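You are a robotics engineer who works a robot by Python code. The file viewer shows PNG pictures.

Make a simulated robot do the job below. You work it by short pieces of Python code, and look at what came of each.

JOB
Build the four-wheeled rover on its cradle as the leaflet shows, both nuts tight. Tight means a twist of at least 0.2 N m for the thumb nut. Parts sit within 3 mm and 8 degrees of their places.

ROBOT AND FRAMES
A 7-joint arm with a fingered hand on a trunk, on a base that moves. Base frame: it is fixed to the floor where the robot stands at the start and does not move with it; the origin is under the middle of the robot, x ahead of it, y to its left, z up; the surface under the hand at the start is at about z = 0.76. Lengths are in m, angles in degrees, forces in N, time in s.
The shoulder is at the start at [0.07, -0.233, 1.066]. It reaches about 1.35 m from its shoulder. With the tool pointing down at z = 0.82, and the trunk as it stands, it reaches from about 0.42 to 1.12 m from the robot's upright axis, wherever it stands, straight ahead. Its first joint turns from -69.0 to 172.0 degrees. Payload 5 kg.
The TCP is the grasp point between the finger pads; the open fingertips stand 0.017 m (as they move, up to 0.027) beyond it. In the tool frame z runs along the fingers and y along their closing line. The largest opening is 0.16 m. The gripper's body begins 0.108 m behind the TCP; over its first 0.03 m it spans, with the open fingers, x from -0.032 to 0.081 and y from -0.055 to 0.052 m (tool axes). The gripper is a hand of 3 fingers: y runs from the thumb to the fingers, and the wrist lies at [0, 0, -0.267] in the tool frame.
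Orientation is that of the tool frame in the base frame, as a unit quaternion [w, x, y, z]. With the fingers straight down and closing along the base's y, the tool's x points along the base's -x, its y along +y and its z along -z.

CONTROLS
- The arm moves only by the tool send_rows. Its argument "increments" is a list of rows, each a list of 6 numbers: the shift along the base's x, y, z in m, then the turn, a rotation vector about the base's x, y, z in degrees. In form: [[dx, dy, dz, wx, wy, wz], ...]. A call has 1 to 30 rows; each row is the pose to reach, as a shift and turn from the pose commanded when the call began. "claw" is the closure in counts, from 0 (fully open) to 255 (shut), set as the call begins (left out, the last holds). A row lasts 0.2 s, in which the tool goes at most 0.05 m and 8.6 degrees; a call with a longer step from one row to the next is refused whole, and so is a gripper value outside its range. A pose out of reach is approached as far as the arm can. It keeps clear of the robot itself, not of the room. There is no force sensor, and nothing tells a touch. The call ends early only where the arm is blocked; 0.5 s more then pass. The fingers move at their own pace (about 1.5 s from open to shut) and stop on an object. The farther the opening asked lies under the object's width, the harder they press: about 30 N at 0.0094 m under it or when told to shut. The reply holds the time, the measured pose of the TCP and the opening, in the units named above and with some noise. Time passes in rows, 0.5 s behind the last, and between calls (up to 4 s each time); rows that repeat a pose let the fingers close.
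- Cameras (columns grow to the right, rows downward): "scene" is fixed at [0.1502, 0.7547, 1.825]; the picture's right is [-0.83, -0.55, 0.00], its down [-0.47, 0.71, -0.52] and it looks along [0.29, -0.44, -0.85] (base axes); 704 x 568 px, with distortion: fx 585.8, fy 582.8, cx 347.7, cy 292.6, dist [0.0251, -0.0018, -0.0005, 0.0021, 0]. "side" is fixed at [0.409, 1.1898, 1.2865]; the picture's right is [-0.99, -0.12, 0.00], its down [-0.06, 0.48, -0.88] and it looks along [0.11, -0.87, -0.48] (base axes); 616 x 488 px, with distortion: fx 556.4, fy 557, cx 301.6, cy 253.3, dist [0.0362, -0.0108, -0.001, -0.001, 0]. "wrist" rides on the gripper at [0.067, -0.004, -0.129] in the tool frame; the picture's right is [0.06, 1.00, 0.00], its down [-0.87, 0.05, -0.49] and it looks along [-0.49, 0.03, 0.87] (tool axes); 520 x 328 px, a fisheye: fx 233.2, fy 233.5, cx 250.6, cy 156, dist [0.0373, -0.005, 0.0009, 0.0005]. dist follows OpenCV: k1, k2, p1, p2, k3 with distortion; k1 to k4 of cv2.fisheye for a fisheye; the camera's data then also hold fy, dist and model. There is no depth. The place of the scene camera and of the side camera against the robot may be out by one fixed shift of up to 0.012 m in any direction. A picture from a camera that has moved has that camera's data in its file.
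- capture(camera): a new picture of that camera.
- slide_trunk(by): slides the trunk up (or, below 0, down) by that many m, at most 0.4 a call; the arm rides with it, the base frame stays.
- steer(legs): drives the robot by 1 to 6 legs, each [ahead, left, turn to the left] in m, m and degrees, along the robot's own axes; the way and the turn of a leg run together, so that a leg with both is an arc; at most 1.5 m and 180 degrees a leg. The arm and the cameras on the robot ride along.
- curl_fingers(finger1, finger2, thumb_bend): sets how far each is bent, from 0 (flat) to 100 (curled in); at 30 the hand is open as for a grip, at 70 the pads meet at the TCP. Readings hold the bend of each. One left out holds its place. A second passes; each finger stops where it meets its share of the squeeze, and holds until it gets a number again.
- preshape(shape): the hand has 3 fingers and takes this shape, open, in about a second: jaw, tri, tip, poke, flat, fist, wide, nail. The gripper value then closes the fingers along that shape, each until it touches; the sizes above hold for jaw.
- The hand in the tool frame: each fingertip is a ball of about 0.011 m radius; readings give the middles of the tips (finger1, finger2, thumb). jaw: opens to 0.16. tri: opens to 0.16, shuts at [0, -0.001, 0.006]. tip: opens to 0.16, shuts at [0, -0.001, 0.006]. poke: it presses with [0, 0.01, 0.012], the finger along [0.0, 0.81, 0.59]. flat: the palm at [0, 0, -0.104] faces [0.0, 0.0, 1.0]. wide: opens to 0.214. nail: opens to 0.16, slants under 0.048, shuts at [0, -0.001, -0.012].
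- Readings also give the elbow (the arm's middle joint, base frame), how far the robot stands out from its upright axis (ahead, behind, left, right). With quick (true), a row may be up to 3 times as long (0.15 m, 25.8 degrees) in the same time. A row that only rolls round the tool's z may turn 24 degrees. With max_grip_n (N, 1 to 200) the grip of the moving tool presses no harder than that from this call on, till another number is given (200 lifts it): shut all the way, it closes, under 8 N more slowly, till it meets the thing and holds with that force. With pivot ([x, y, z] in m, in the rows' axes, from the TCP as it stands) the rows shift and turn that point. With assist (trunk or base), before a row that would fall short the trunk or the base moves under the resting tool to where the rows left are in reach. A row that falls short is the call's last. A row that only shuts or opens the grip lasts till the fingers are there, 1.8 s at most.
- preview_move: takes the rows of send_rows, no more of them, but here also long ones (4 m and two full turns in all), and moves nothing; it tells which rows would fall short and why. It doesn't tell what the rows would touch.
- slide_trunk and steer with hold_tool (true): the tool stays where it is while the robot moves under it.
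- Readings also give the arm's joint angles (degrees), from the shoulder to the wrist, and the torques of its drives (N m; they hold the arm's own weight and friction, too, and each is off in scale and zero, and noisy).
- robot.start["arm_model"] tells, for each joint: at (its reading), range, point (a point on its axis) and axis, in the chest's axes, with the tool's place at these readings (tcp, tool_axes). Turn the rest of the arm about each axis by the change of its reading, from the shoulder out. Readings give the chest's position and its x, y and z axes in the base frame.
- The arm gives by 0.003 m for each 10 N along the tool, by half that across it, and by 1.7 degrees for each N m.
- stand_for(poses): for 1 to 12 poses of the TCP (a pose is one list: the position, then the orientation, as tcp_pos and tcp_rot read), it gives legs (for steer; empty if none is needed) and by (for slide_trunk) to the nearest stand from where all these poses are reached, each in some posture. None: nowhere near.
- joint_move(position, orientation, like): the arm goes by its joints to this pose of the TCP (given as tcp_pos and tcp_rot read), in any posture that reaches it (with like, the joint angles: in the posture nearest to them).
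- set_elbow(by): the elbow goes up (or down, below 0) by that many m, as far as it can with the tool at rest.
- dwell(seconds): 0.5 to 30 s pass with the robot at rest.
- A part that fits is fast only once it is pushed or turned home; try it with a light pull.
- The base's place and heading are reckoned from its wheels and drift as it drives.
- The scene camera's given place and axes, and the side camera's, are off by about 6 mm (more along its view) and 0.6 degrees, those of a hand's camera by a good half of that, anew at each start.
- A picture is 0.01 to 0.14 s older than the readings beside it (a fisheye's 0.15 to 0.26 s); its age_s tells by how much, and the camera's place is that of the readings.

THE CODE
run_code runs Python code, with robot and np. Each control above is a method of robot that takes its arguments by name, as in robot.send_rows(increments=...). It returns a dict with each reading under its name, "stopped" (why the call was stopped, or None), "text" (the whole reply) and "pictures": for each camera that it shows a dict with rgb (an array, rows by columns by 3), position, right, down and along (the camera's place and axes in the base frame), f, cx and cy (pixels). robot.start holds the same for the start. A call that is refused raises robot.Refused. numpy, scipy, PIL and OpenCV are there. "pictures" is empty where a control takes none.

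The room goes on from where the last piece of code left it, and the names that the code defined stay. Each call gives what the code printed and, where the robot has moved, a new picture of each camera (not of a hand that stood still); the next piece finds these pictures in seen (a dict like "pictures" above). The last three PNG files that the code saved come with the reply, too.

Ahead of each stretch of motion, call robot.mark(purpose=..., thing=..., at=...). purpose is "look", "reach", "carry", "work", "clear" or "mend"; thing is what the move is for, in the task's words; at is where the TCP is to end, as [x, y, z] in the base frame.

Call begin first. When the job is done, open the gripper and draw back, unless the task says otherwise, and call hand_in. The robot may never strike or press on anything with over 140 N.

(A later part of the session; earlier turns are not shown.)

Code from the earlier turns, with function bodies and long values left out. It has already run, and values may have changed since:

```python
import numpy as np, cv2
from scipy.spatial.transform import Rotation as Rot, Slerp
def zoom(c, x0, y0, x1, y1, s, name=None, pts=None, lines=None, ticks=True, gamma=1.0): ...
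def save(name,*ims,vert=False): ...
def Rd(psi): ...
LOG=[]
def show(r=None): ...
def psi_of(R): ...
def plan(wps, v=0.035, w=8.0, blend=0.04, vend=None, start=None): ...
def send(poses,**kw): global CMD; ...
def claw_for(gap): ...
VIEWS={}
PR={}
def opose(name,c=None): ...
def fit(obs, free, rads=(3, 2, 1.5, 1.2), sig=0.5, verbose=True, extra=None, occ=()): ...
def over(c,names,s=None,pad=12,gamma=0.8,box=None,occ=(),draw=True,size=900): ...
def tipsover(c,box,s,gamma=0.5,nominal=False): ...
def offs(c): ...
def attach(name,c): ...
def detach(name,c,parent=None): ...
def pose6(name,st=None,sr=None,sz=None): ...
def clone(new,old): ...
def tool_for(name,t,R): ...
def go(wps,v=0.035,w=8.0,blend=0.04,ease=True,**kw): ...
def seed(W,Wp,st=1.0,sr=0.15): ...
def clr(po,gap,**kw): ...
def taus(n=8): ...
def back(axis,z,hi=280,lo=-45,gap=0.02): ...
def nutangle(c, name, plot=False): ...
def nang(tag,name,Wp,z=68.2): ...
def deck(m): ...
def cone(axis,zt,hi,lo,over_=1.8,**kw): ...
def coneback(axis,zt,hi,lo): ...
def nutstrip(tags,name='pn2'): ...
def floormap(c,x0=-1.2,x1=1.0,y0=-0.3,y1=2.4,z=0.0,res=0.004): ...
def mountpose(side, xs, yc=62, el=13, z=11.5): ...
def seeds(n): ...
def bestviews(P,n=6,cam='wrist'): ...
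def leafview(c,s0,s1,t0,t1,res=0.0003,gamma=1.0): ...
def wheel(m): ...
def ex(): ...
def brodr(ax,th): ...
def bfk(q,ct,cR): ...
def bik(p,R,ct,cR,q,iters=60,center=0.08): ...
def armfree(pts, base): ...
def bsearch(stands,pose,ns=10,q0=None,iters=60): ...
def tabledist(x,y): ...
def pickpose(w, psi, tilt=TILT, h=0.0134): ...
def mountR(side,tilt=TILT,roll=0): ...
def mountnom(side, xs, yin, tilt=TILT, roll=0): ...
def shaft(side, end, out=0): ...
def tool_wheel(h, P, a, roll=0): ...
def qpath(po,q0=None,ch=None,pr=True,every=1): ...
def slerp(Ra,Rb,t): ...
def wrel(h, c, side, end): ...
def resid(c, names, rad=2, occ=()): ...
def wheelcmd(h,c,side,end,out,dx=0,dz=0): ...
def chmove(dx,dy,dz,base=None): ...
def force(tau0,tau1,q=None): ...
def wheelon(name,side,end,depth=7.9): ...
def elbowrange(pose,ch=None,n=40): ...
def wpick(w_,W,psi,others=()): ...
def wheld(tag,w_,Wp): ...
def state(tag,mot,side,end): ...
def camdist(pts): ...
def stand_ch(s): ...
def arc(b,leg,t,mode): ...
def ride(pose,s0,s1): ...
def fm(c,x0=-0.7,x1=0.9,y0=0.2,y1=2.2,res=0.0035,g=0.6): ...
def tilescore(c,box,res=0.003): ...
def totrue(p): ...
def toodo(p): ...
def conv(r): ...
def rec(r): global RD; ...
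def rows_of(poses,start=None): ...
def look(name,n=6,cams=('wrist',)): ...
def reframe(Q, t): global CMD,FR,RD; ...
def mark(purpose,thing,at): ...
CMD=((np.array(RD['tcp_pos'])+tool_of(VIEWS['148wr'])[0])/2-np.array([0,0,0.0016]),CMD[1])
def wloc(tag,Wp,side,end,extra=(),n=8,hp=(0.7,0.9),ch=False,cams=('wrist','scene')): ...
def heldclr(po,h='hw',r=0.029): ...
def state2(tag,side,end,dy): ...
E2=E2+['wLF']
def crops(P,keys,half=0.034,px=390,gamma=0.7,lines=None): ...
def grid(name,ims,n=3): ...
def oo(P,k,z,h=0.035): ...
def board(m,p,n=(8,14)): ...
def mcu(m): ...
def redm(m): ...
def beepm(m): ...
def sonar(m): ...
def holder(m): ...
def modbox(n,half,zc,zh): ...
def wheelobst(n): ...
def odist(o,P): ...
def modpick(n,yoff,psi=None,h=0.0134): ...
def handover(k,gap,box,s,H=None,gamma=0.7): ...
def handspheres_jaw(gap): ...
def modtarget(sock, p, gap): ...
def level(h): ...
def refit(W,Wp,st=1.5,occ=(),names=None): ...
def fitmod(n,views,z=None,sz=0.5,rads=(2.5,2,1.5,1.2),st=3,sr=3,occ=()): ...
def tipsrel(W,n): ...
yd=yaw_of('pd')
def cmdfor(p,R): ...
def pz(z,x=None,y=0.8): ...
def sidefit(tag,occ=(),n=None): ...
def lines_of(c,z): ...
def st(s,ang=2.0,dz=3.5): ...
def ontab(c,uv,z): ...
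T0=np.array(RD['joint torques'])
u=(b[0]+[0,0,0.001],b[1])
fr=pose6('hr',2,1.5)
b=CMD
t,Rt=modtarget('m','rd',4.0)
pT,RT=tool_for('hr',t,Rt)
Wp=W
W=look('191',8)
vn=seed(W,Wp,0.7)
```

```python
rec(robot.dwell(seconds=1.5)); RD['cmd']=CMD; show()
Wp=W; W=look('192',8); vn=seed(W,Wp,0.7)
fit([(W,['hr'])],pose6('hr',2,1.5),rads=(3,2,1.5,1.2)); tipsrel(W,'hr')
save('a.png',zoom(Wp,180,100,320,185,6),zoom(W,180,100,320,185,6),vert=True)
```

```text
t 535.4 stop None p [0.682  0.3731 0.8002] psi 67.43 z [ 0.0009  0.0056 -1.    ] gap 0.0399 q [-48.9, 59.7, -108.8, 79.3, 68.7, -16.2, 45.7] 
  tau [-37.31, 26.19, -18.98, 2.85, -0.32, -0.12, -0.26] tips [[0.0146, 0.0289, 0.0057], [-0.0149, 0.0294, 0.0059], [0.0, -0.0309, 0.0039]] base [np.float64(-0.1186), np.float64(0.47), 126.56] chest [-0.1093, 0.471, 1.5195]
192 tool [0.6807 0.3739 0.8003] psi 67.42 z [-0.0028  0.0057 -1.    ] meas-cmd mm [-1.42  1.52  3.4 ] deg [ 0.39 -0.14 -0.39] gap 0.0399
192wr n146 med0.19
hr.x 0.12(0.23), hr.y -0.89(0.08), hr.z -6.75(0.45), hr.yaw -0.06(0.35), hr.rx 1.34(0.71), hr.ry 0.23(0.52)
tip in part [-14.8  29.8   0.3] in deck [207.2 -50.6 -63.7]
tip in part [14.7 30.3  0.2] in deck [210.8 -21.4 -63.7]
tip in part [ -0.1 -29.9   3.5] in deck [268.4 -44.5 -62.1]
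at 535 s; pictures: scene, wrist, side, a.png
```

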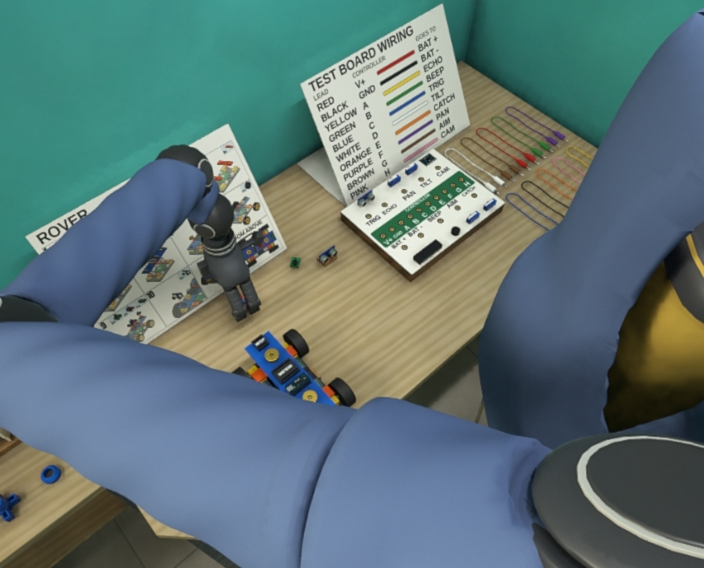

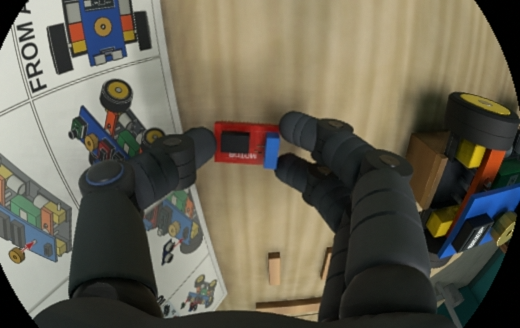

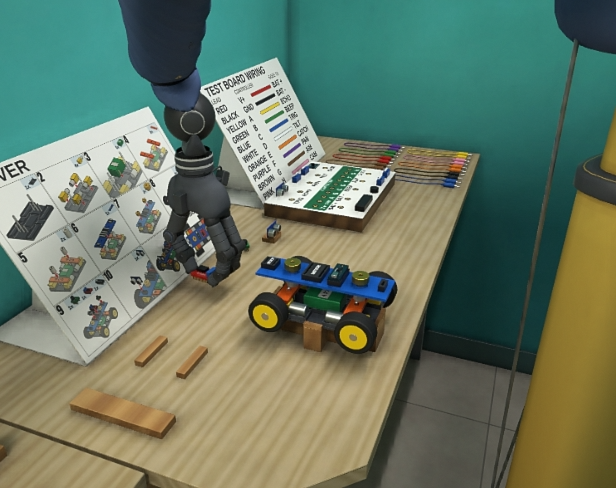

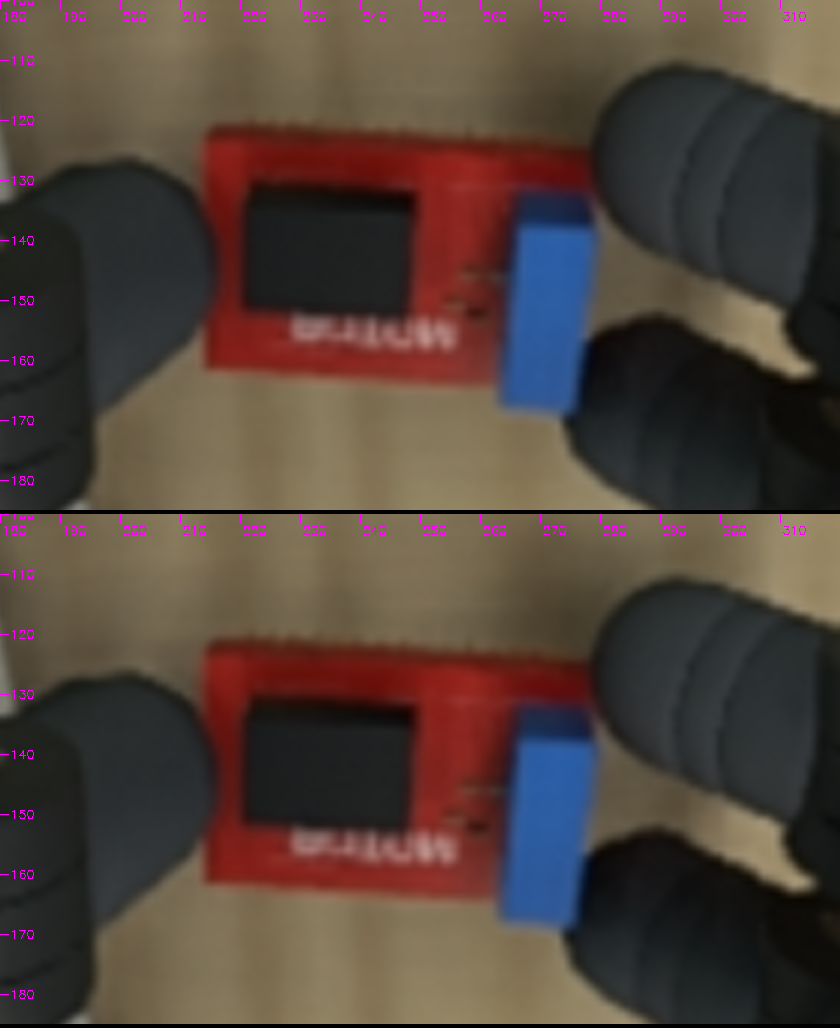

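```python
fit([(VIEWS[k],['hr']) for k in('190wr','191wr','192wr')],pose6('hr',2,1.5),rads=(1.5,1.2))
dpv=np.array([0.4,2.2,2.7])*1e-3; dRv=Rot.from_rotvec(np.radians([-0.2,-0.35,-0.2])).as_matrix()
t,Rt=modtarget('m','rd',5.0); pT,RT=tool_for('hr',t,Rt); hv=cmdfor(pT,RT); print(hv[0])
b=CMD
wps=[(b[0]+[-0.012,0.005,0.05],b[1]),(np.array([0.615,0.40,0.91]),Rd(45)),(hv[0]+[0.012,-0.005,0.026],slerp(Rd(45),hv[1],0.93)),(hv[0]+[0,0,0.008],hv[1]),hv]
po=plan(wps,v=0.03,w=7,blend=0.03); print(len(po)); clr(po,0.040,skip=('red',))
go(wps,v=0.03,w=7,blend=0.03)
show()
Wp=W; W=look('193',8); look('193',10,('side',))
refit(W,VIEWS['182wr'],st=1.5,occ=['hr'],names=['pd','pn1','pn2','ch','pA','pB','pC','pD','wRF','wRN','wLN','wLF','pm'])
fit([(W,['hr'])],pose6('hr',0.5,0.7),rads=(2,1.5,1.2))
def indeck(n,W,sock,p):
    t,R=opose(n,W); td,Rk=opose('pd'); e=Rot.from_matrix(Rk.T@R).as_rotvec()
    tip=Rk.T@(t-R[:,2]*(PR[p+'.t']+PR[p+'.ph'])*1e-3-td)*1e3-[PR['d.'+sock+'x'],0,PR['d.h']]
    print('pin tips over socket',np.round(tip,2),'rot',np.round(np.degrees(e),2)); return tip,np.degrees(e)
indeck('hr',W,'m','rd')
save('a.png',over(W,E2+['hr'],box=(185,80,320,215),gamma=0.5),zoom(W,185,80,320,215,6.6,gamma=0.5))
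```

```text
190wr n152 med0.20 | 191wr n151 med0.20 | 192wr n150 med0.19
hr.x 0.08(0.13), hr.y -0.85(0.05), hr.z -6.65(0.26), hr.yaw 0.07(0.21), hr.rx 1.66(0.42), hr.ry 0.26(0.31)
[0.4776 0.4682 0.8867]
18
{'leaf': (20.7, 0, 49), 'leafbase': (29.4, 0, 49), 'deck': (12.1, 17, 12), 'skM': (6.3, 17, 0), 'skC': (8.7, 17, 0), 'skB': (27.9, 7, 0), 'stud2': (16.8, 17, 12)} rows 18 ik err 0.0000 margin (9.7, 5, array([ -53.,   69., -108.,  100.,   74.,  -16.,   56.])) q end [ -44.   75. -106.  118.   67.  -22.  105.]
t 539.4 stop None p [0.4784 0.4692 0.8898] psi -14.57 z [-0.0073 -0.0334 -0.9994] gap 0.0398 q [-46.7, 75.3, -103.7, 118.1, 66.9, -22.0, 104.5] 
  tau [-23.67, 28.21, -17.26, 5.49, -0.48, -0.16, -0.18] tips [[0.0146, 0.0289, 0.0057], [-0.0149, 0.0294, 0.0059], [0.0, -0.0309, 0.0039]] base [np.float64(-0.1186), np.float64(0.47), 126.56] chest [-0.1108, 0.4715, 1.5191]
193 tool [0.4791 0.469  0.8899] psi -14.66 z [-0.0062 -0.0303 -0.9995] meas-cmd mm [1.48 0.81 3.23] deg [-0.26 -0.19 -0.16] gap 0.0398
193wr n654 med0.34

offs [0.39 3.34 3.19] [-0.12 -0.13 -0.34]
193wr n145 med0.22
hr.x -0.00(0.17), hr.y -1.06(0.07), hr.z -6.83(0.34), hr.yaw 0.01(0.30), hr.rx 1.82(0.52), hr.ry -0.14(0.45)
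pin tips over socket [-0.37  0.93  5.31] rot [ 0.18 -0.16 -0.19]
at 539 s; pictures: scene, wrist, side, a.png
```

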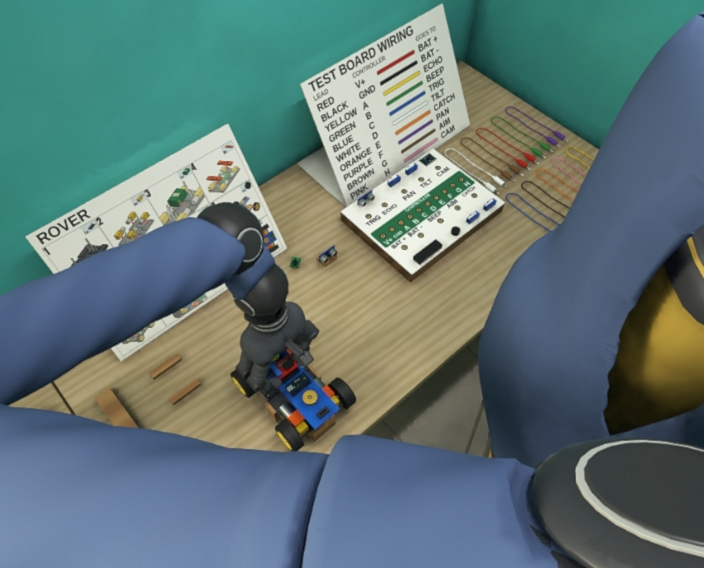

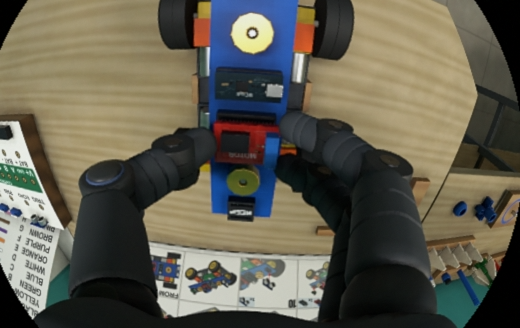

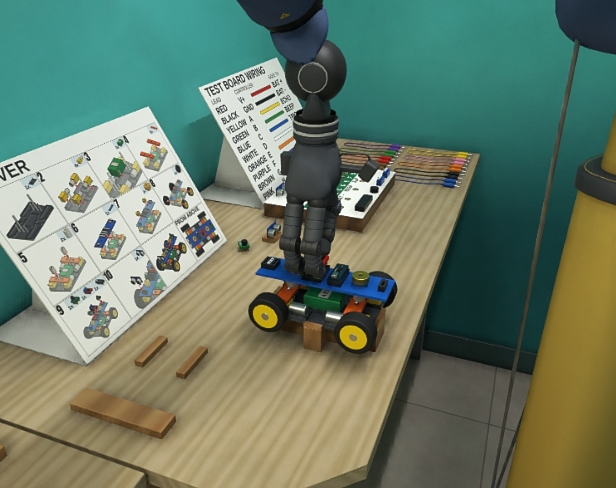

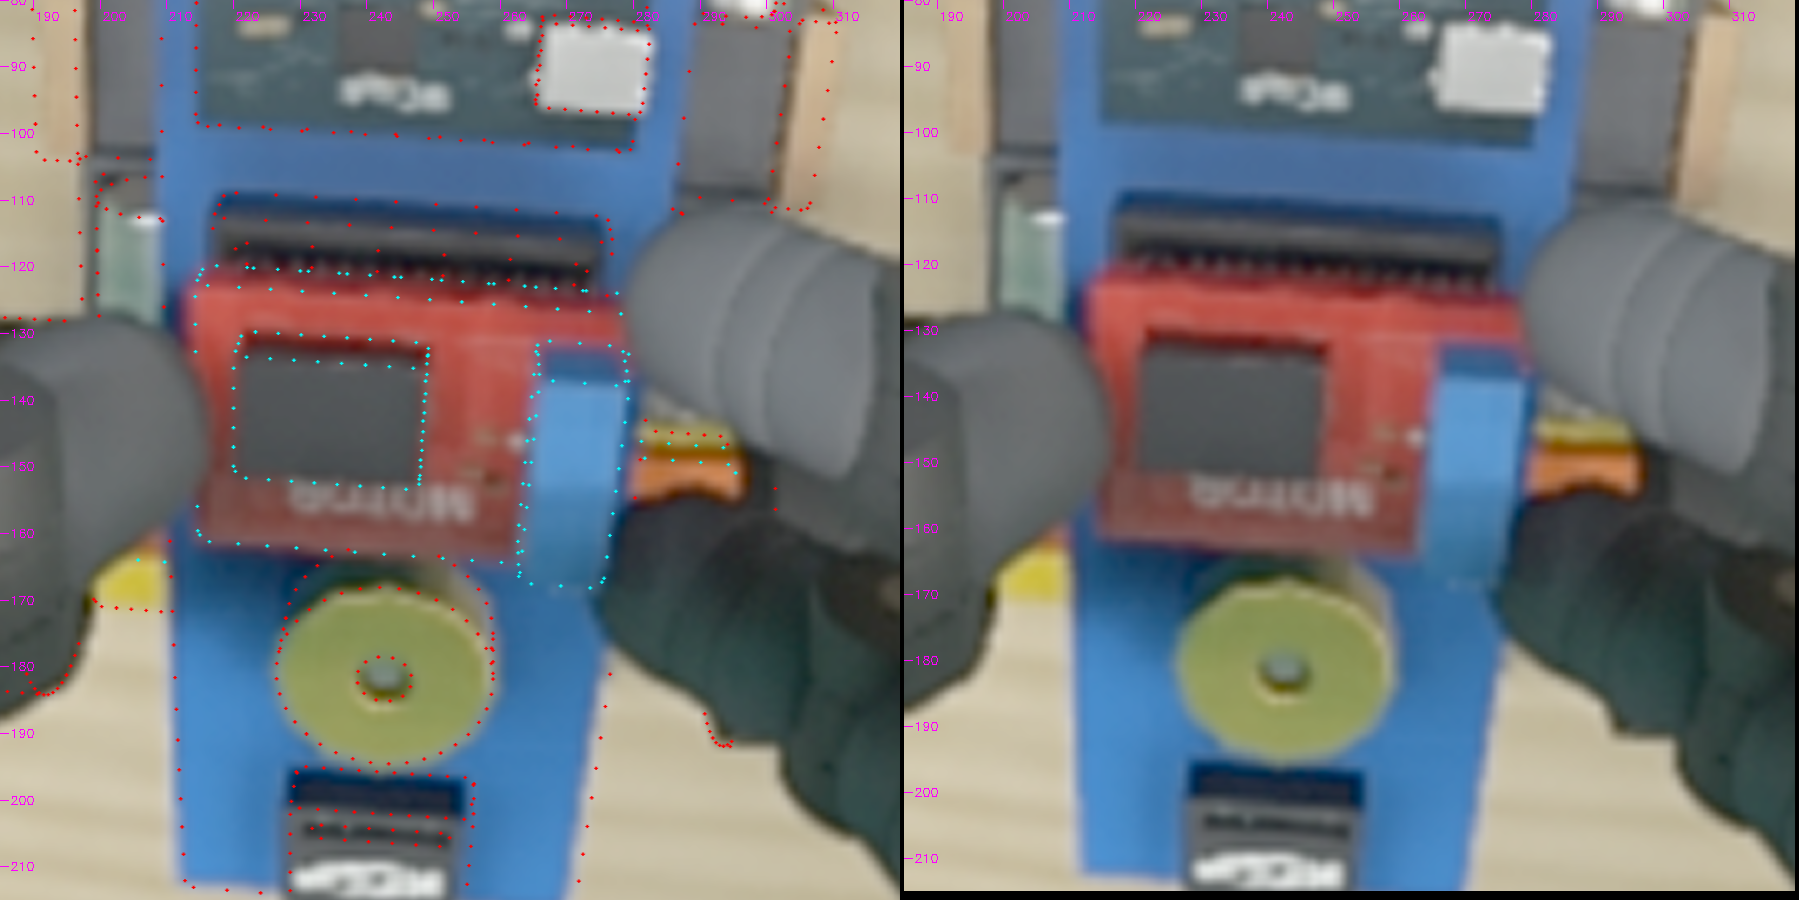

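```python
T0=np.array(RD['joint torques']); b=CMD
send([chmove(0.3*sx,-1.4*sx,-dz,b) for sx,dz in ((0.6,1),(1,2.6),(1,4.4),(1,6),(1,7.2),(1,7.8))])
show(); print(force(T0,RD['joint torques']))
Wp=W; W=look('194',8); look('194',10,('side',))
RN=['pd','pn1','pn2','ch','pA','pB','pC','pD','wRF','wRN','wLN','wLF','pm']
refit(W,Wp,st=1.5,occ=['hr'],names=RN)
fit([(W,['hr'])],pose6('hr',0.7,1.0),rads=(2,1.5,1.2))
indeck('hr',W,'m','rd')
save('a.png',over(W,E2+['hr'],box=(185,80,320,215),gamma=0.5),zoom(W,185,80,320,215,6.6,gamma=0.5))
```

```text
t 540.6 stop None p [0.4773 0.4677 0.8838] psi -14.46 z [-0.0073 -0.0334 -0.9994] gap 0.0399 q [-46.4, 74.9, -103.4, 117.5, 66.3, -22.2, 104.9] 
  tau [-21.89, 27.03, -15.45, 5.43, -0.22, -0.16, -0.18] tips [[0.0146, 0.0289, 0.0057], [-0.0149, 0.0294, 0.0059], [0.0, -0.0309, 0.0039]] base [np.float64(-0.1186), np.float64(0.47), 126.56] chest [-0.1111, 0.4713, 1.5192]
[-0.5  0.3 -3.9]
194 tool [0.4795 0.4686 0.8833] psi -14.65 z [-0.0071 -0.0325 -0.9994] meas-cmd mm [1.94 1.8  4.41] deg [-0.39 -0.14 -0.15] gap 0.0399
194wr n629 med0.35

offs [0.62 3.14 4.01] [-0.39 -0.2  -0.35]
194wr n145 med0.21
hr.x 0.34(0.20), hr.y -0.85(0.08), hr.z -6.20(0.39), hr.yaw -0.20(0.33), hr.rx 1.80(0.64), hr.ry -0.93(0.50)
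pin tips over socket [ 0.74 -0.47 -1.04] rot [-0.09 -1.1  -0.4 ]
at 541 s; pictures: scene, wrist, side, a.png
```

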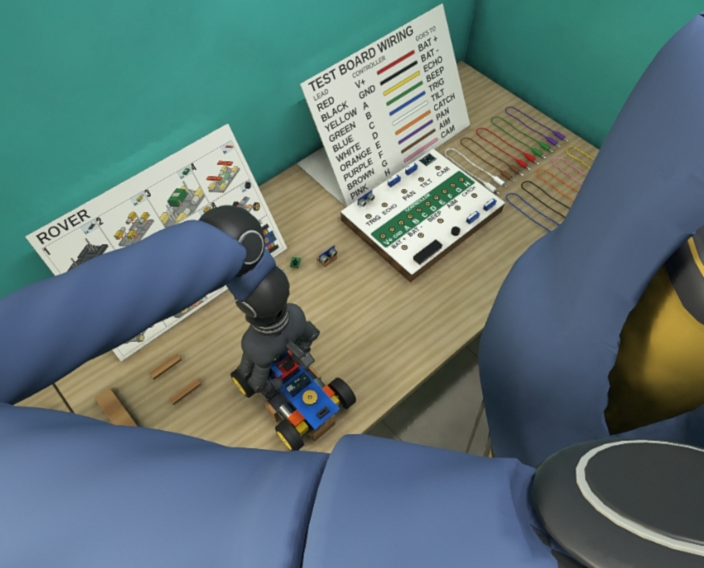

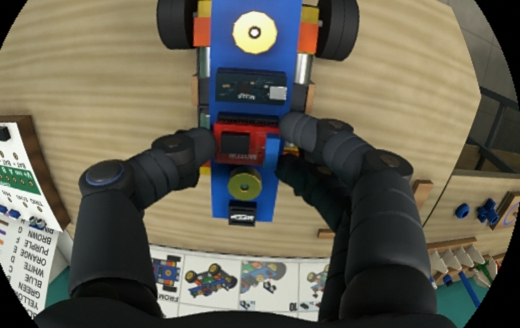

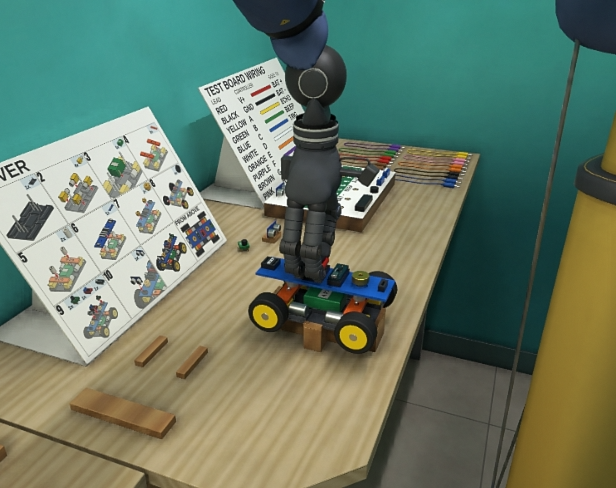

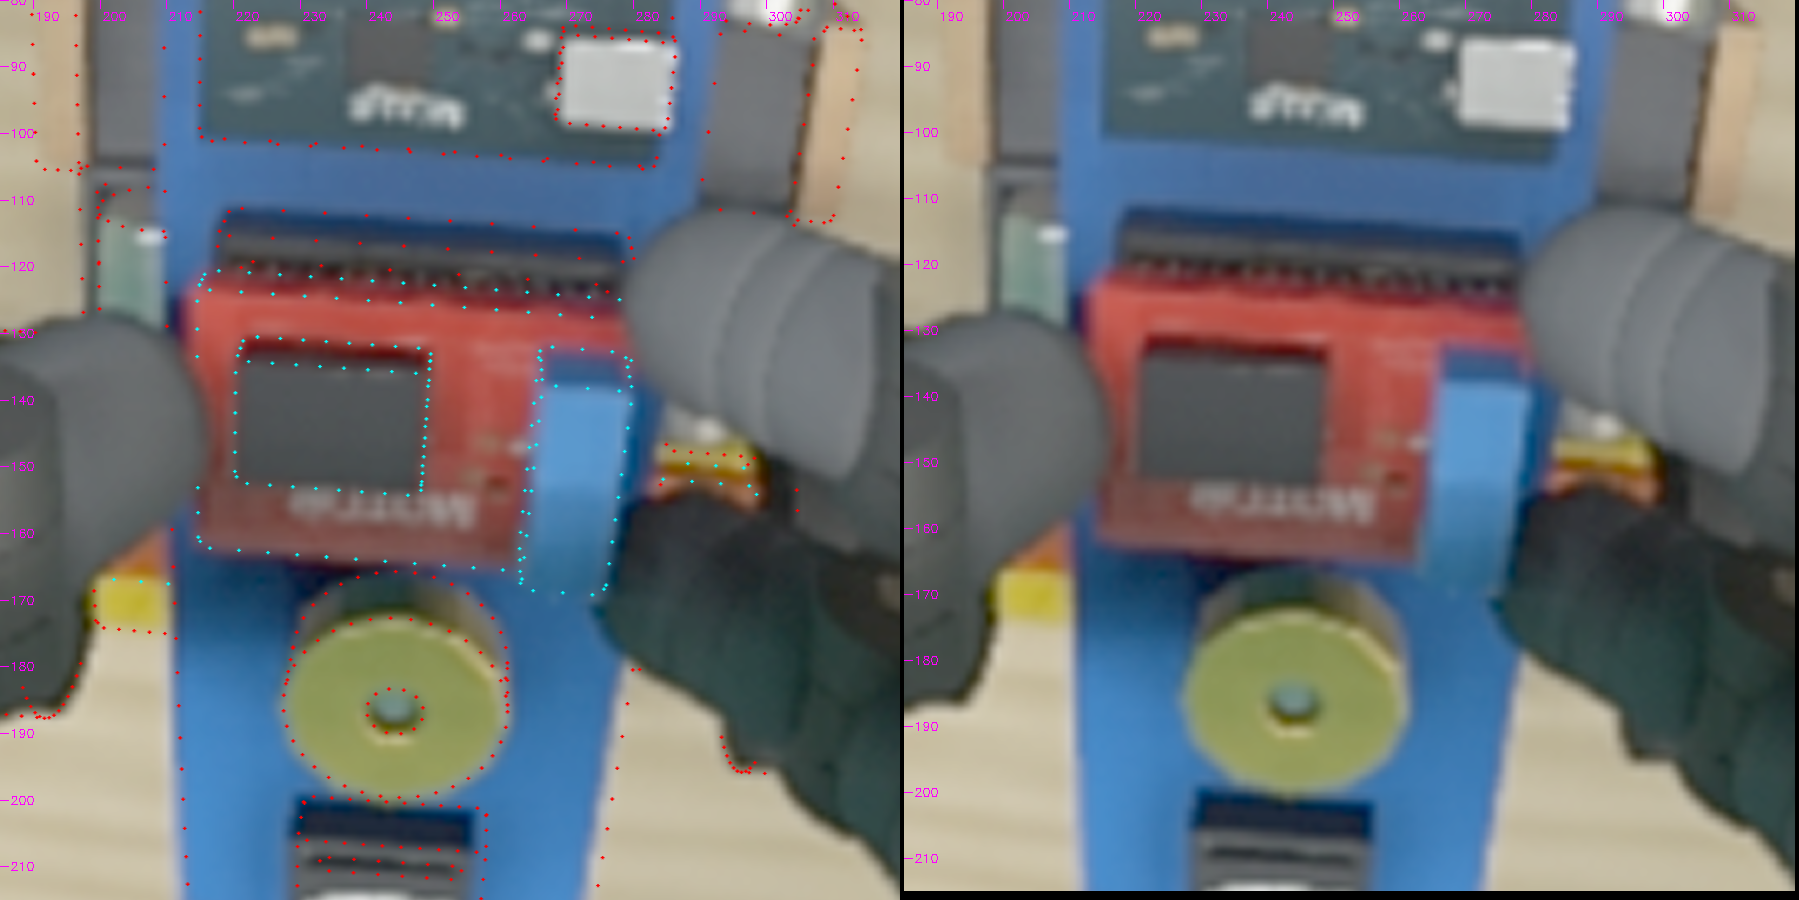

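```python
b=CMD
clone('pr','hr'); detach('pr',W,'pd')
dpv=np.array([0.4,2.8,2.6])*1e-3; dRv=Rot.from_rotvec(np.radians([-0.25,-0.25,-0.3])).as_matrix()
Rp=Rd(yd); xr=PR['d.mx']-1.2
mark('work','red driver module',pz(38,xr,20.3)[0])
upz=pz(49,xr+0.6,0.5)
send([b,b]+[(b[0]+(upz[0]-b[0])*s,slerp(b[1],upz[1],s)) for s in (0.2,0.6,1.0)],claw=claw_for(0.050),max_grip_n=30)
show()
send([pz(50,xr,7),pz(49.5,xr,16),pz(48,xr,20.3),pz(46,xr,20.3),pz(45,xr,20.3)],claw=claw_for(0.010))
show(); T2=np.array(RD['joint torques'])
Wp=W; W=look('195',6); look('195',8,('side',))
refit(W,VIEWS['193wr'],st=1.5,occ=['pr'],names=RN)
fitmod('pr',[W],z=19,sz=1.0); tipsrel(W,'pr')
save('a.png',over(W,E2+['pr'],box=(150,80,300,200),gamma=0.5),zoom(W,150,80,300,200,6,gamma=0.5))
```

```text
t 543.2 stop None p [0.4772 0.4672 0.9064] psi -14.57 z [-0.0022 -0.0018 -1.    ] gap 0.0501 q [-48.8, 74.4, -103.8, 118.9, 71.6, -21.6, 101.4] 
  tau [-25.21, 25.21, -17.29, 4.65, -0.09, -0.21, -0.26] tips [[0.0149, 0.0355, 0.0063], [-0.0153, 0.0354, 0.0058], [0.0002, -0.0377, 0.0051]] base [np.float64(-0.1186), np.float64(0.47), 126.56] chest [-0.1108, 0.4713, 1.5191]
t 544.7 stop None p [0.4819 0.4864 0.9024] psi -14.57 z [-0.0022 -0.0018 -1.    ] gap 0.0083 q [-47.9, 76.5, -103.3, 119.1, 69.5, -21.4, 103.4] 
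  tau [-22.93, 26.55, -16.51, 4.17, -0.33, -0.27, -0.24] tips [[0.0144, 0.0082, 0.0028], [-0.0141, 0.0086, 0.003], [-0.0001, -0.0045, -0.0012]] base [np.float64(-0.1187), np.float64(0.47), 126.56] chest [-0.1108, 0.4716, 1.5191]
195 tool [0.4839 0.4871 0.9019] psi -14.63 z [-0.0025  0.0021 -1.    ] meas-cmd mm [2.48 0.59 2.09] deg [-0.13 -0.11 -0.29] gap 0.0083
195wr n644 med0.31

offs [0.46 2.95 2.56] [-0.08 -0.07 -0.61]
195wr n74 med0.22
pr.x 16.22(0.30), pr.y -0.20(0.18), pr.z 19.44(0.75), pr.yaw -0.71(0.53), pr.rx -3.38(1.09), pr.ry -0.62(1.60)
tip in part [-15.9  27.4  24.6] in deck [ 0.4 28.7 42.2]
tip in part [12.6 28.  24. ] in deck [28.9 29.  41.9]
tip in part [-1.2 14.5 27.6] in deck [14.9 16.  46.2]
at 545 s; pictures: scene, wrist, side, a.png
```

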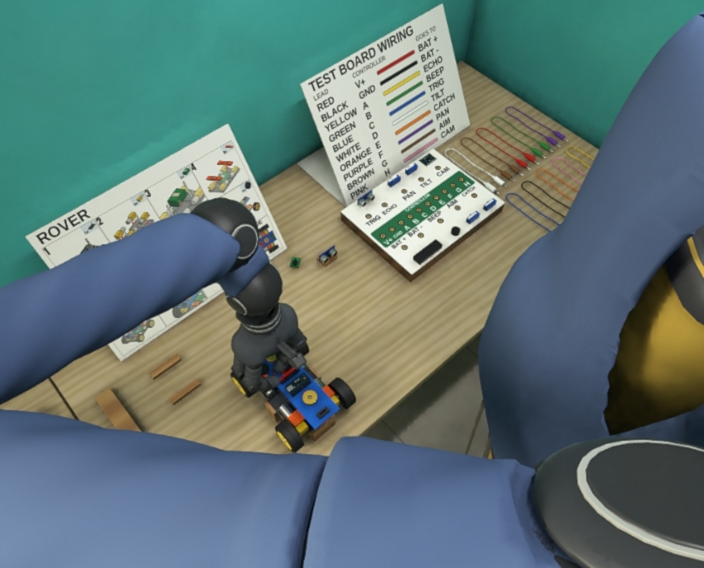

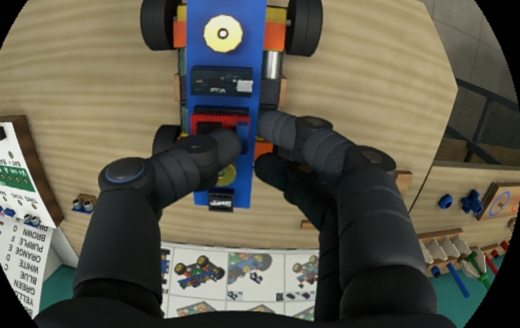

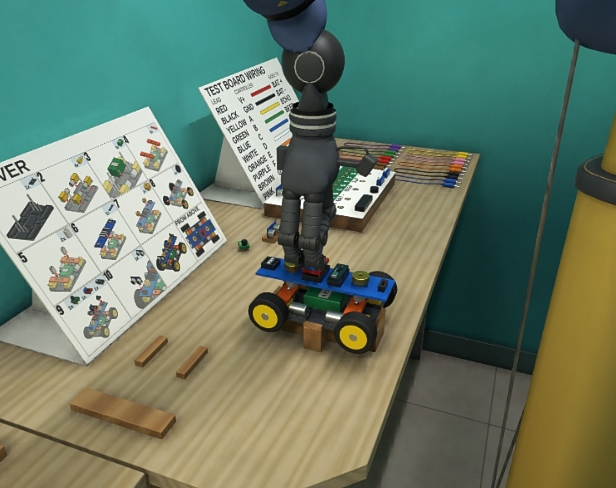

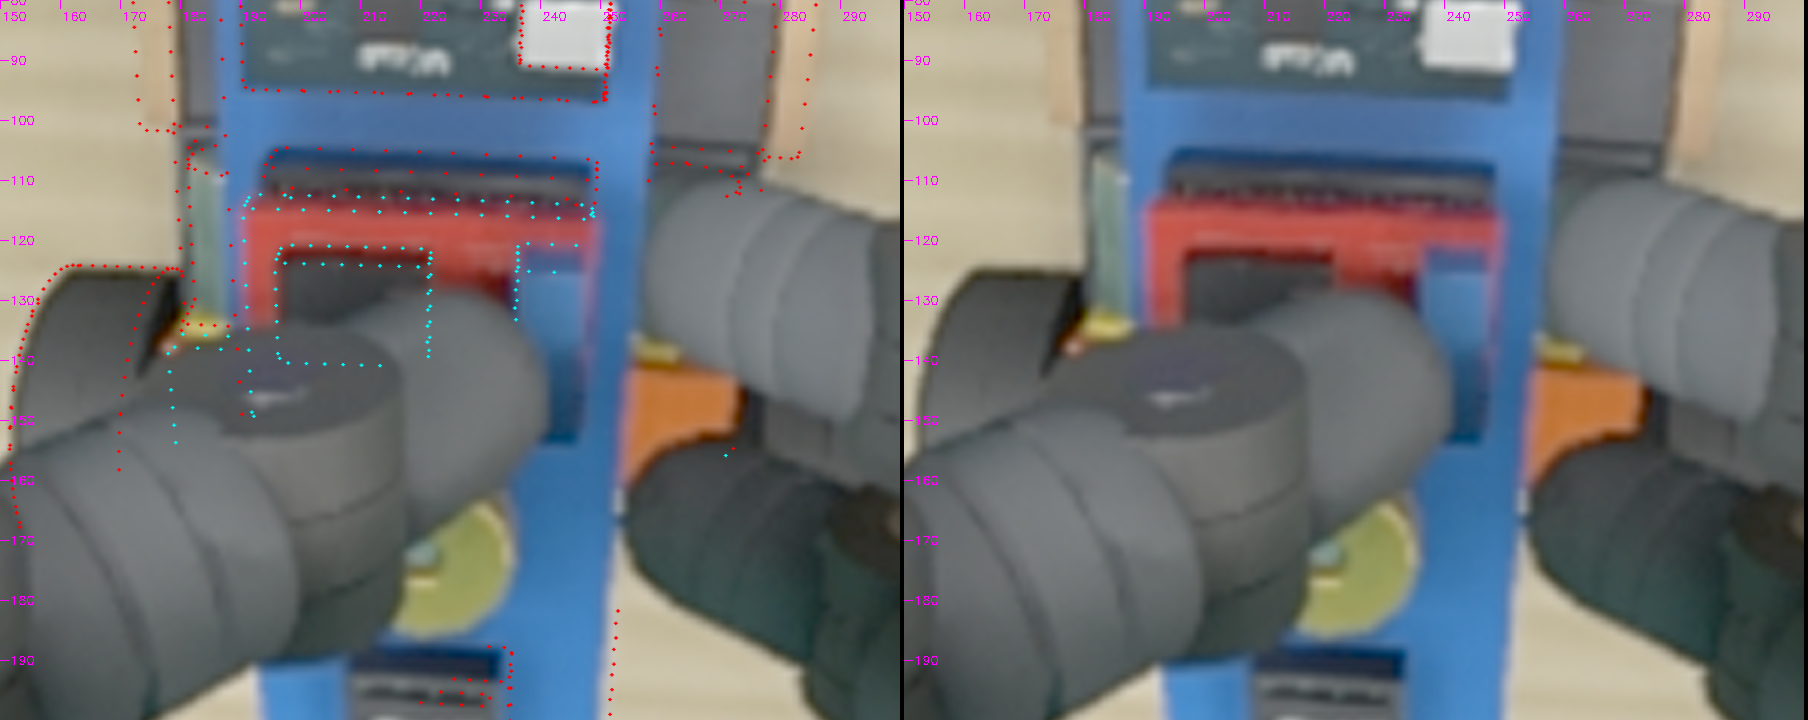

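```python
print(RD['raw']['text'])
r=robot.preview_move(increments=[[0,0,0,0,0,0]]); print(r['text'])
W2=look('196',6)
save('a.png',tipsover(W,(170,90,310,200),6),zoom(W2,170,90,310,200,6,gamma=0.5))
c=sidefit('195'); save('b.png',tipsover(c,(280,225,345,290),12,gamma=0.45))
```

```text
clock: 544.7
tcp_pos: [0.4799, 0.4551, 0.9024]
tcp_rot: [-0.001, 0.155, 0.988, -0.001]
finger_gap: 0.0083
shape: jaw
bend: [72.0, 72.0, 72.0]
fingertips: [[0.0144, 0.0082, 0.0028], [-0.0141, 0.0086, 0.003], [-0.0001, -0.0045, -0.0012]]
joint angles: [-47.9, 76.5, -103.3, 119.1, 69.5, -21.4, 103.4]
joint torques: [-22.93, 26.55, -16.51, 4.17, -0.33, -0.27, -0.24]
elbow: [0.5577, 0.8446, 1.4135]
joints allow a turn about the tool's z of: [60.0, -270.0]
trunk travel left (down, up): [-0.91, 0.03]
robot x, y, heading: [-0.1207, 0.4729, 123.3]
stands out: [0.28, 0.439, 0.28, 0.867]
chest position: [-0.1127, 0.474, 1.5191]
chest axes: [[-0.548, 0.8365, 0.0012], [-0.8364, -0.548, 0.0058], [0.0055, 0.0022, 1.0]]
every row is in reach
fingertips at the last pose, as now bent (base frame): [[0.467, 0.468, 0.899], [0.496, 0.459, 0.899], [0.478, 0.452, 0.903]]
196 tool [0.4839 0.4871 0.9019] psi -14.63 z [-0.0025  0.0021 -1.    ] meas-cmd mm [2.48 0.59 2.09] deg [-0.13 -0.11 -0.29] gap 0.0083
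195si n974 med0.31
at 545 s; pictures: scene, wrist, side, a.png, b.png
```

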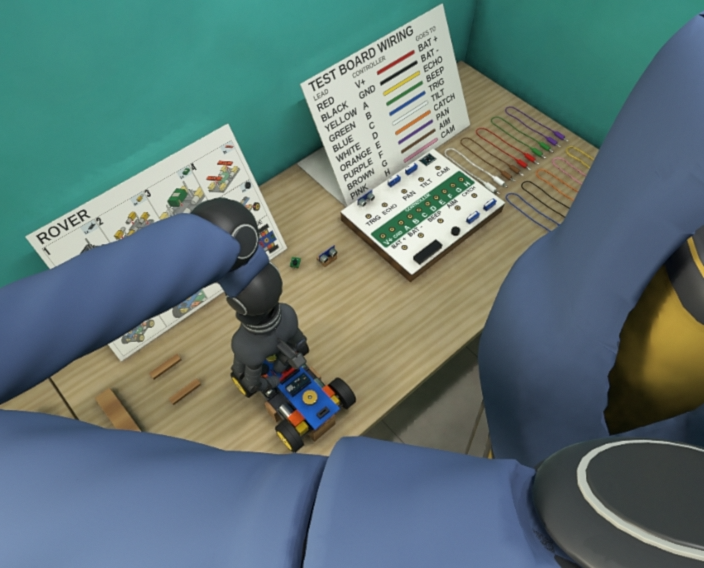

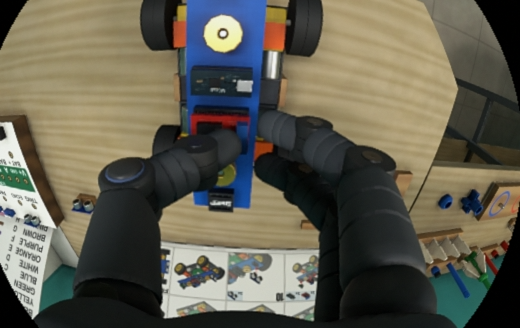

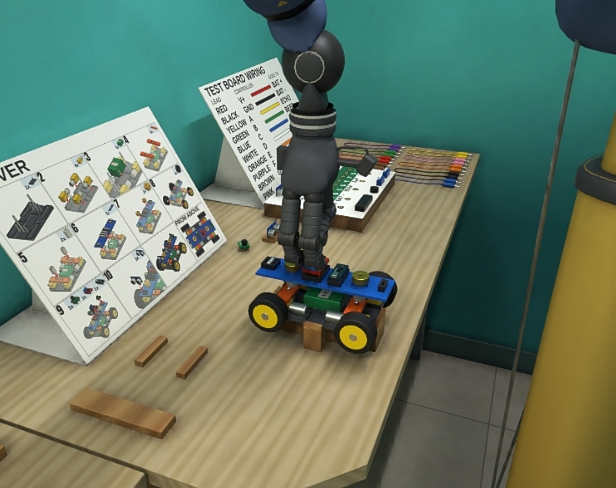

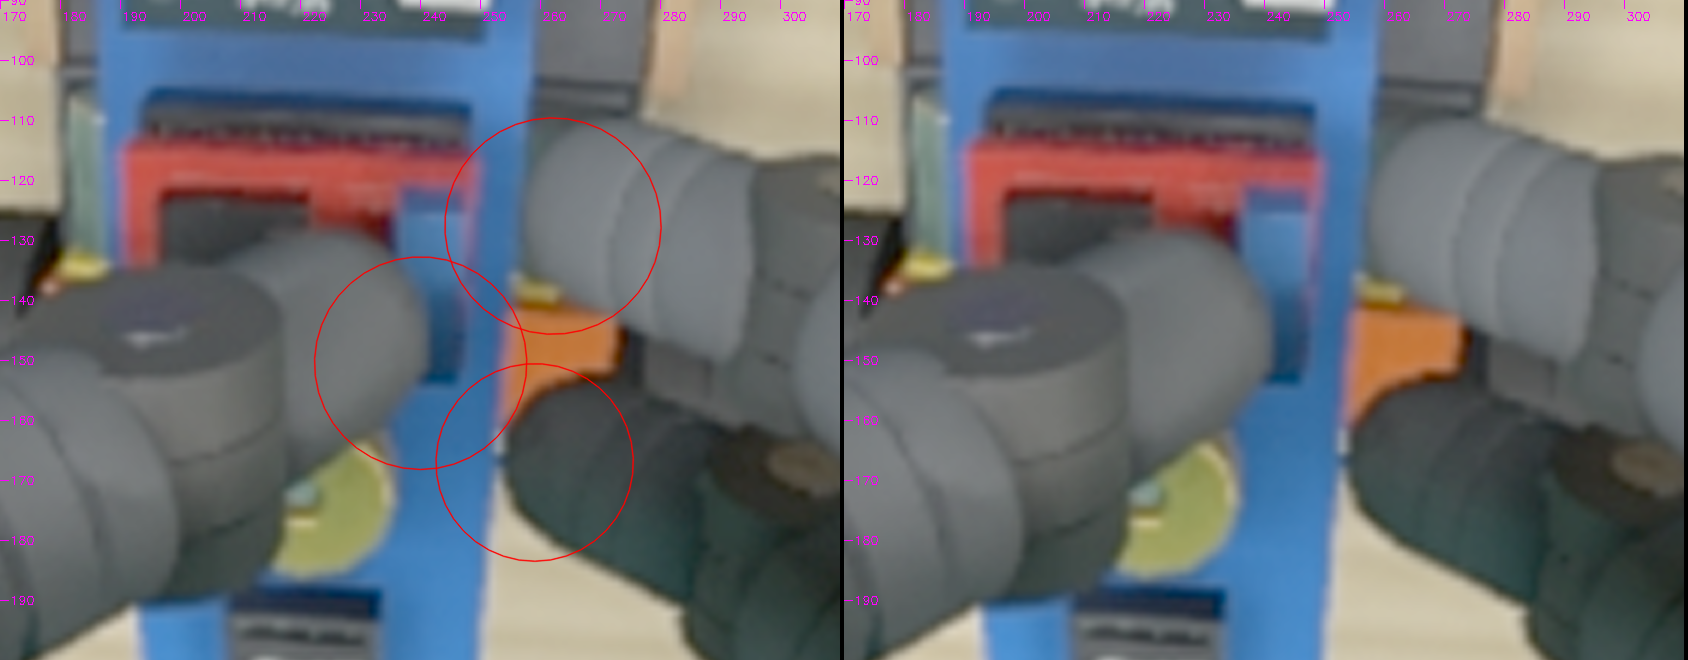

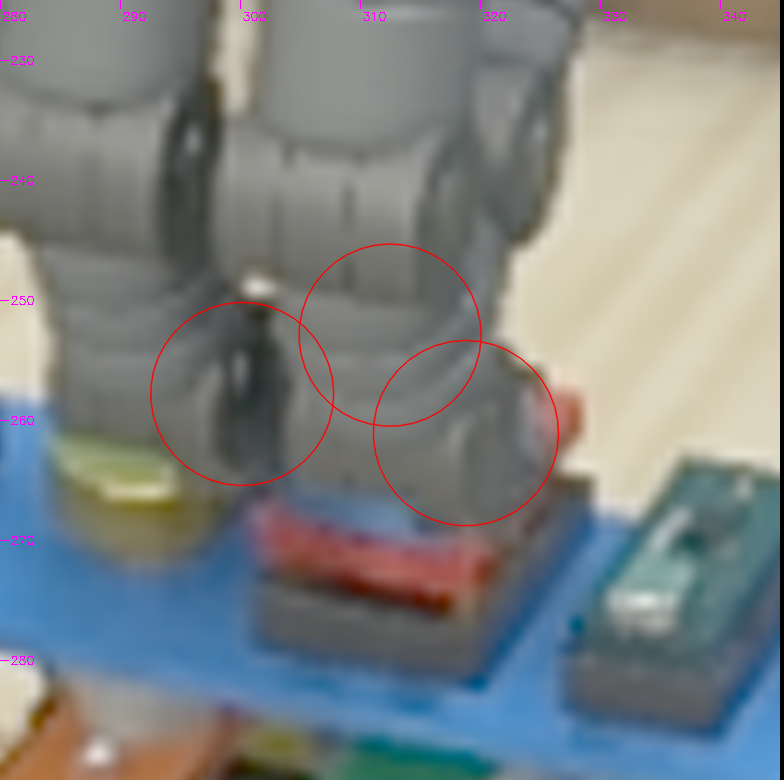

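```python
for e in LOG:
    if e.get('shape')=='jaw' and 'fingertips' in e:
        t=np.array(e['fingertips']); d=(t[0,1]+t[1,1])/2-t[2,1]-0.022
        if abs(d-e['finger_gap'])>0.0028: print(e['clock'],e['finger_gap'],round(d,4),e['bend'],t[:,1:].tolist())
```

```text
220.2 0.0122 0.0092 [68.0, 68.0, 67.0] [[0.0151, 0.0061], [0.0151, 0.0064], [-0.0161, 0.0048]]
239.1 0.0104 0.0062 [69.0, 68.0, 68.0] [[0.014, 0.0059], [0.0144, 0.0064], [-0.014, 0.0039]]
257.0 0.003 -0.004 [73.0, 69.0, 69.0] [[0.0037, 0.0031], [0.0113, 0.0069], [-0.0105, 0.0024]]
267.9 0.0172 0.014 [67.0, 67.0, 66.0] [[0.0181, 0.0064], [0.0184, 0.0052], [-0.0178, 0.0047]]
269.3 0.0169 0.0124 [68.0, 66.0, 66.0] [[0.0154, 0.0058], [0.0197, 0.0062], [-0.0169, 0.0038]]
270.7 0.0123 0.0006 [70.0, 68.0, 68.0] [[0.0123, 0.005], [0.015, 0.005], [-0.0089, 0.0013]]
280.2 0.0096 -0.0018 [67.0, 70.0, 69.0] [[0.0176, 0.0069], [0.0114, 0.0053], [-0.0057, -0.0012]]
305.6 0.013 0.0101 [68.0, 67.0, 67.0] [[0.0143, 0.0056], [0.0166, 0.0055], [-0.0166, 0.0048]]
314.6 0.0111 0.0076 [69.0, 68.0, 68.0] [[0.0138, 0.0055], [0.0154, 0.0042], [-0.015, 0.0037]]
323.2 0.0071 0.002 [68.0, 69.0, 69.0] [[0.0138, 0.0058], [0.0142, 0.0054], [-0.01, 0.0023]]
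327.9 0.0056 0.0013 [68.0, 70.0, 71.0] [[0.015, 0.006], [0.0122, 0.005], [-0.0097, 0.0027]]
332.2 0.007 0.0017 [68.0, 69.0, 69.0] [[0.0139, 0.0057], [0.0131, 0.0065], [-0.0102, 0.0019]]
336.4 0.0067 0.0009 [67.0, 70.0, 69.0] [[0.0157, 0.007], [0.0109, 0.0051], [-0.0096, 0.002]]
342.2 0.0103 0.0053 [68.0, 68.0, 68.0] [[0.0142, 0.0061], [0.0131, 0.0063], [-0.0136, 0.0025]]
351.6 0.0087 0.0047 [68.0, 68.0, 69.0] [[0.0158, 0.006], [0.0149, 0.0062], [-0.0113, 0.0034]]
360.0 0.0064 0.0014 [72.0, 66.0, 69.0] [[0.0058, 0.0039], [0.0173, 0.0074], [-0.0118, 0.0035]]
384.6 0.01 0.0051 [69.0, 69.0, 68.0] [[0.0145, 0.0055], [0.0129, 0.0057], [-0.0134, 0.0037]]
385.7 0.01 0.0055 [68.0, 69.0, 67.0] [[0.0145, 0.0055], [0.0137, 0.0063], [-0.0134, 0.0037]]
386.6 0.0095 0.0052 [69.0, 69.0, 67.0] [[0.0128, 0.0055], [0.013, 0.0062], [-0.0143, 0.0035]]
391.5 0.0155 0.0122 [68.0, 66.0, 66.0] [[0.0145, 0.0049], [0.0188, 0.0064], [-0.0175, 0.0037]]
506.9 0.0232 0.0175 [64.0, 67.0, 65.0] [[0.0221, 0.006], [0.0181, 0.0055], [-0.0194, 0.0032]]
525.1 0.0367 0.0332 [63.0, 62.0, 61.0] [[0.026, 0.0048], [0.0269, 0.0048], [-0.0287, 0.0036]]
532.9 0.0415 0.0386 [60.0, 60.0, 60.0] [[0.0299, 0.0054], [0.0294, 0.0057], [-0.0309, 0.0039]]
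544.7 0.0083 -0.0091 [72.0, 72.0, 72.0] [[0.0082, 0.0028], [0.0086, 0.003], [-0.0045, -0.0012]]
at 545 s; pictures: none, as the robot has not moved
```

```python
print(claw_for(0.010),claw_for(0.013),claw_for(0.0372))
rec(robot.dwell(seconds=0.5)); RD['cmd']=CMD; show(); print(RD['bend'])
W2=look('197',6); seed(W2,W,0.3)
save('a.png',tipsover(W2,(170,90,310,200),6))
```

```text
239 234 196
t 545.2 stop None p [0.4819 0.4865 0.9022] psi -14.57 z [-0.0022 -0.0018 -1.    ] gap 0.0087 q [-47.9, 76.5, -103.3, 119.1, 69.5, -21.4, 103.4] 
  tau [-23.67, 27.75, -17.63, 5.43, -0.21, 0.05, -0.24] tips [[0.0148, 0.0151, 0.006], [-0.0158, 0.0152, 0.0072], [0.0005, -0.0167, 0.0049]] base [np.float64(-0.1186), np.float64(0.47), 126.56] chest [-0.1108, 0.4716, 1.5192]
[68.0, 68.0, 68.0]
197 tool [0.4839 0.4873 0.9017] psi -14.63 z [-0.0024  0.0023 -1.    ] meas-cmd mm [2.48 0.71 1.89] deg [-0.12 -0.11 -0.29] gap 0.0087
at 545 s; pictures: scene, wrist, side, a.png
```

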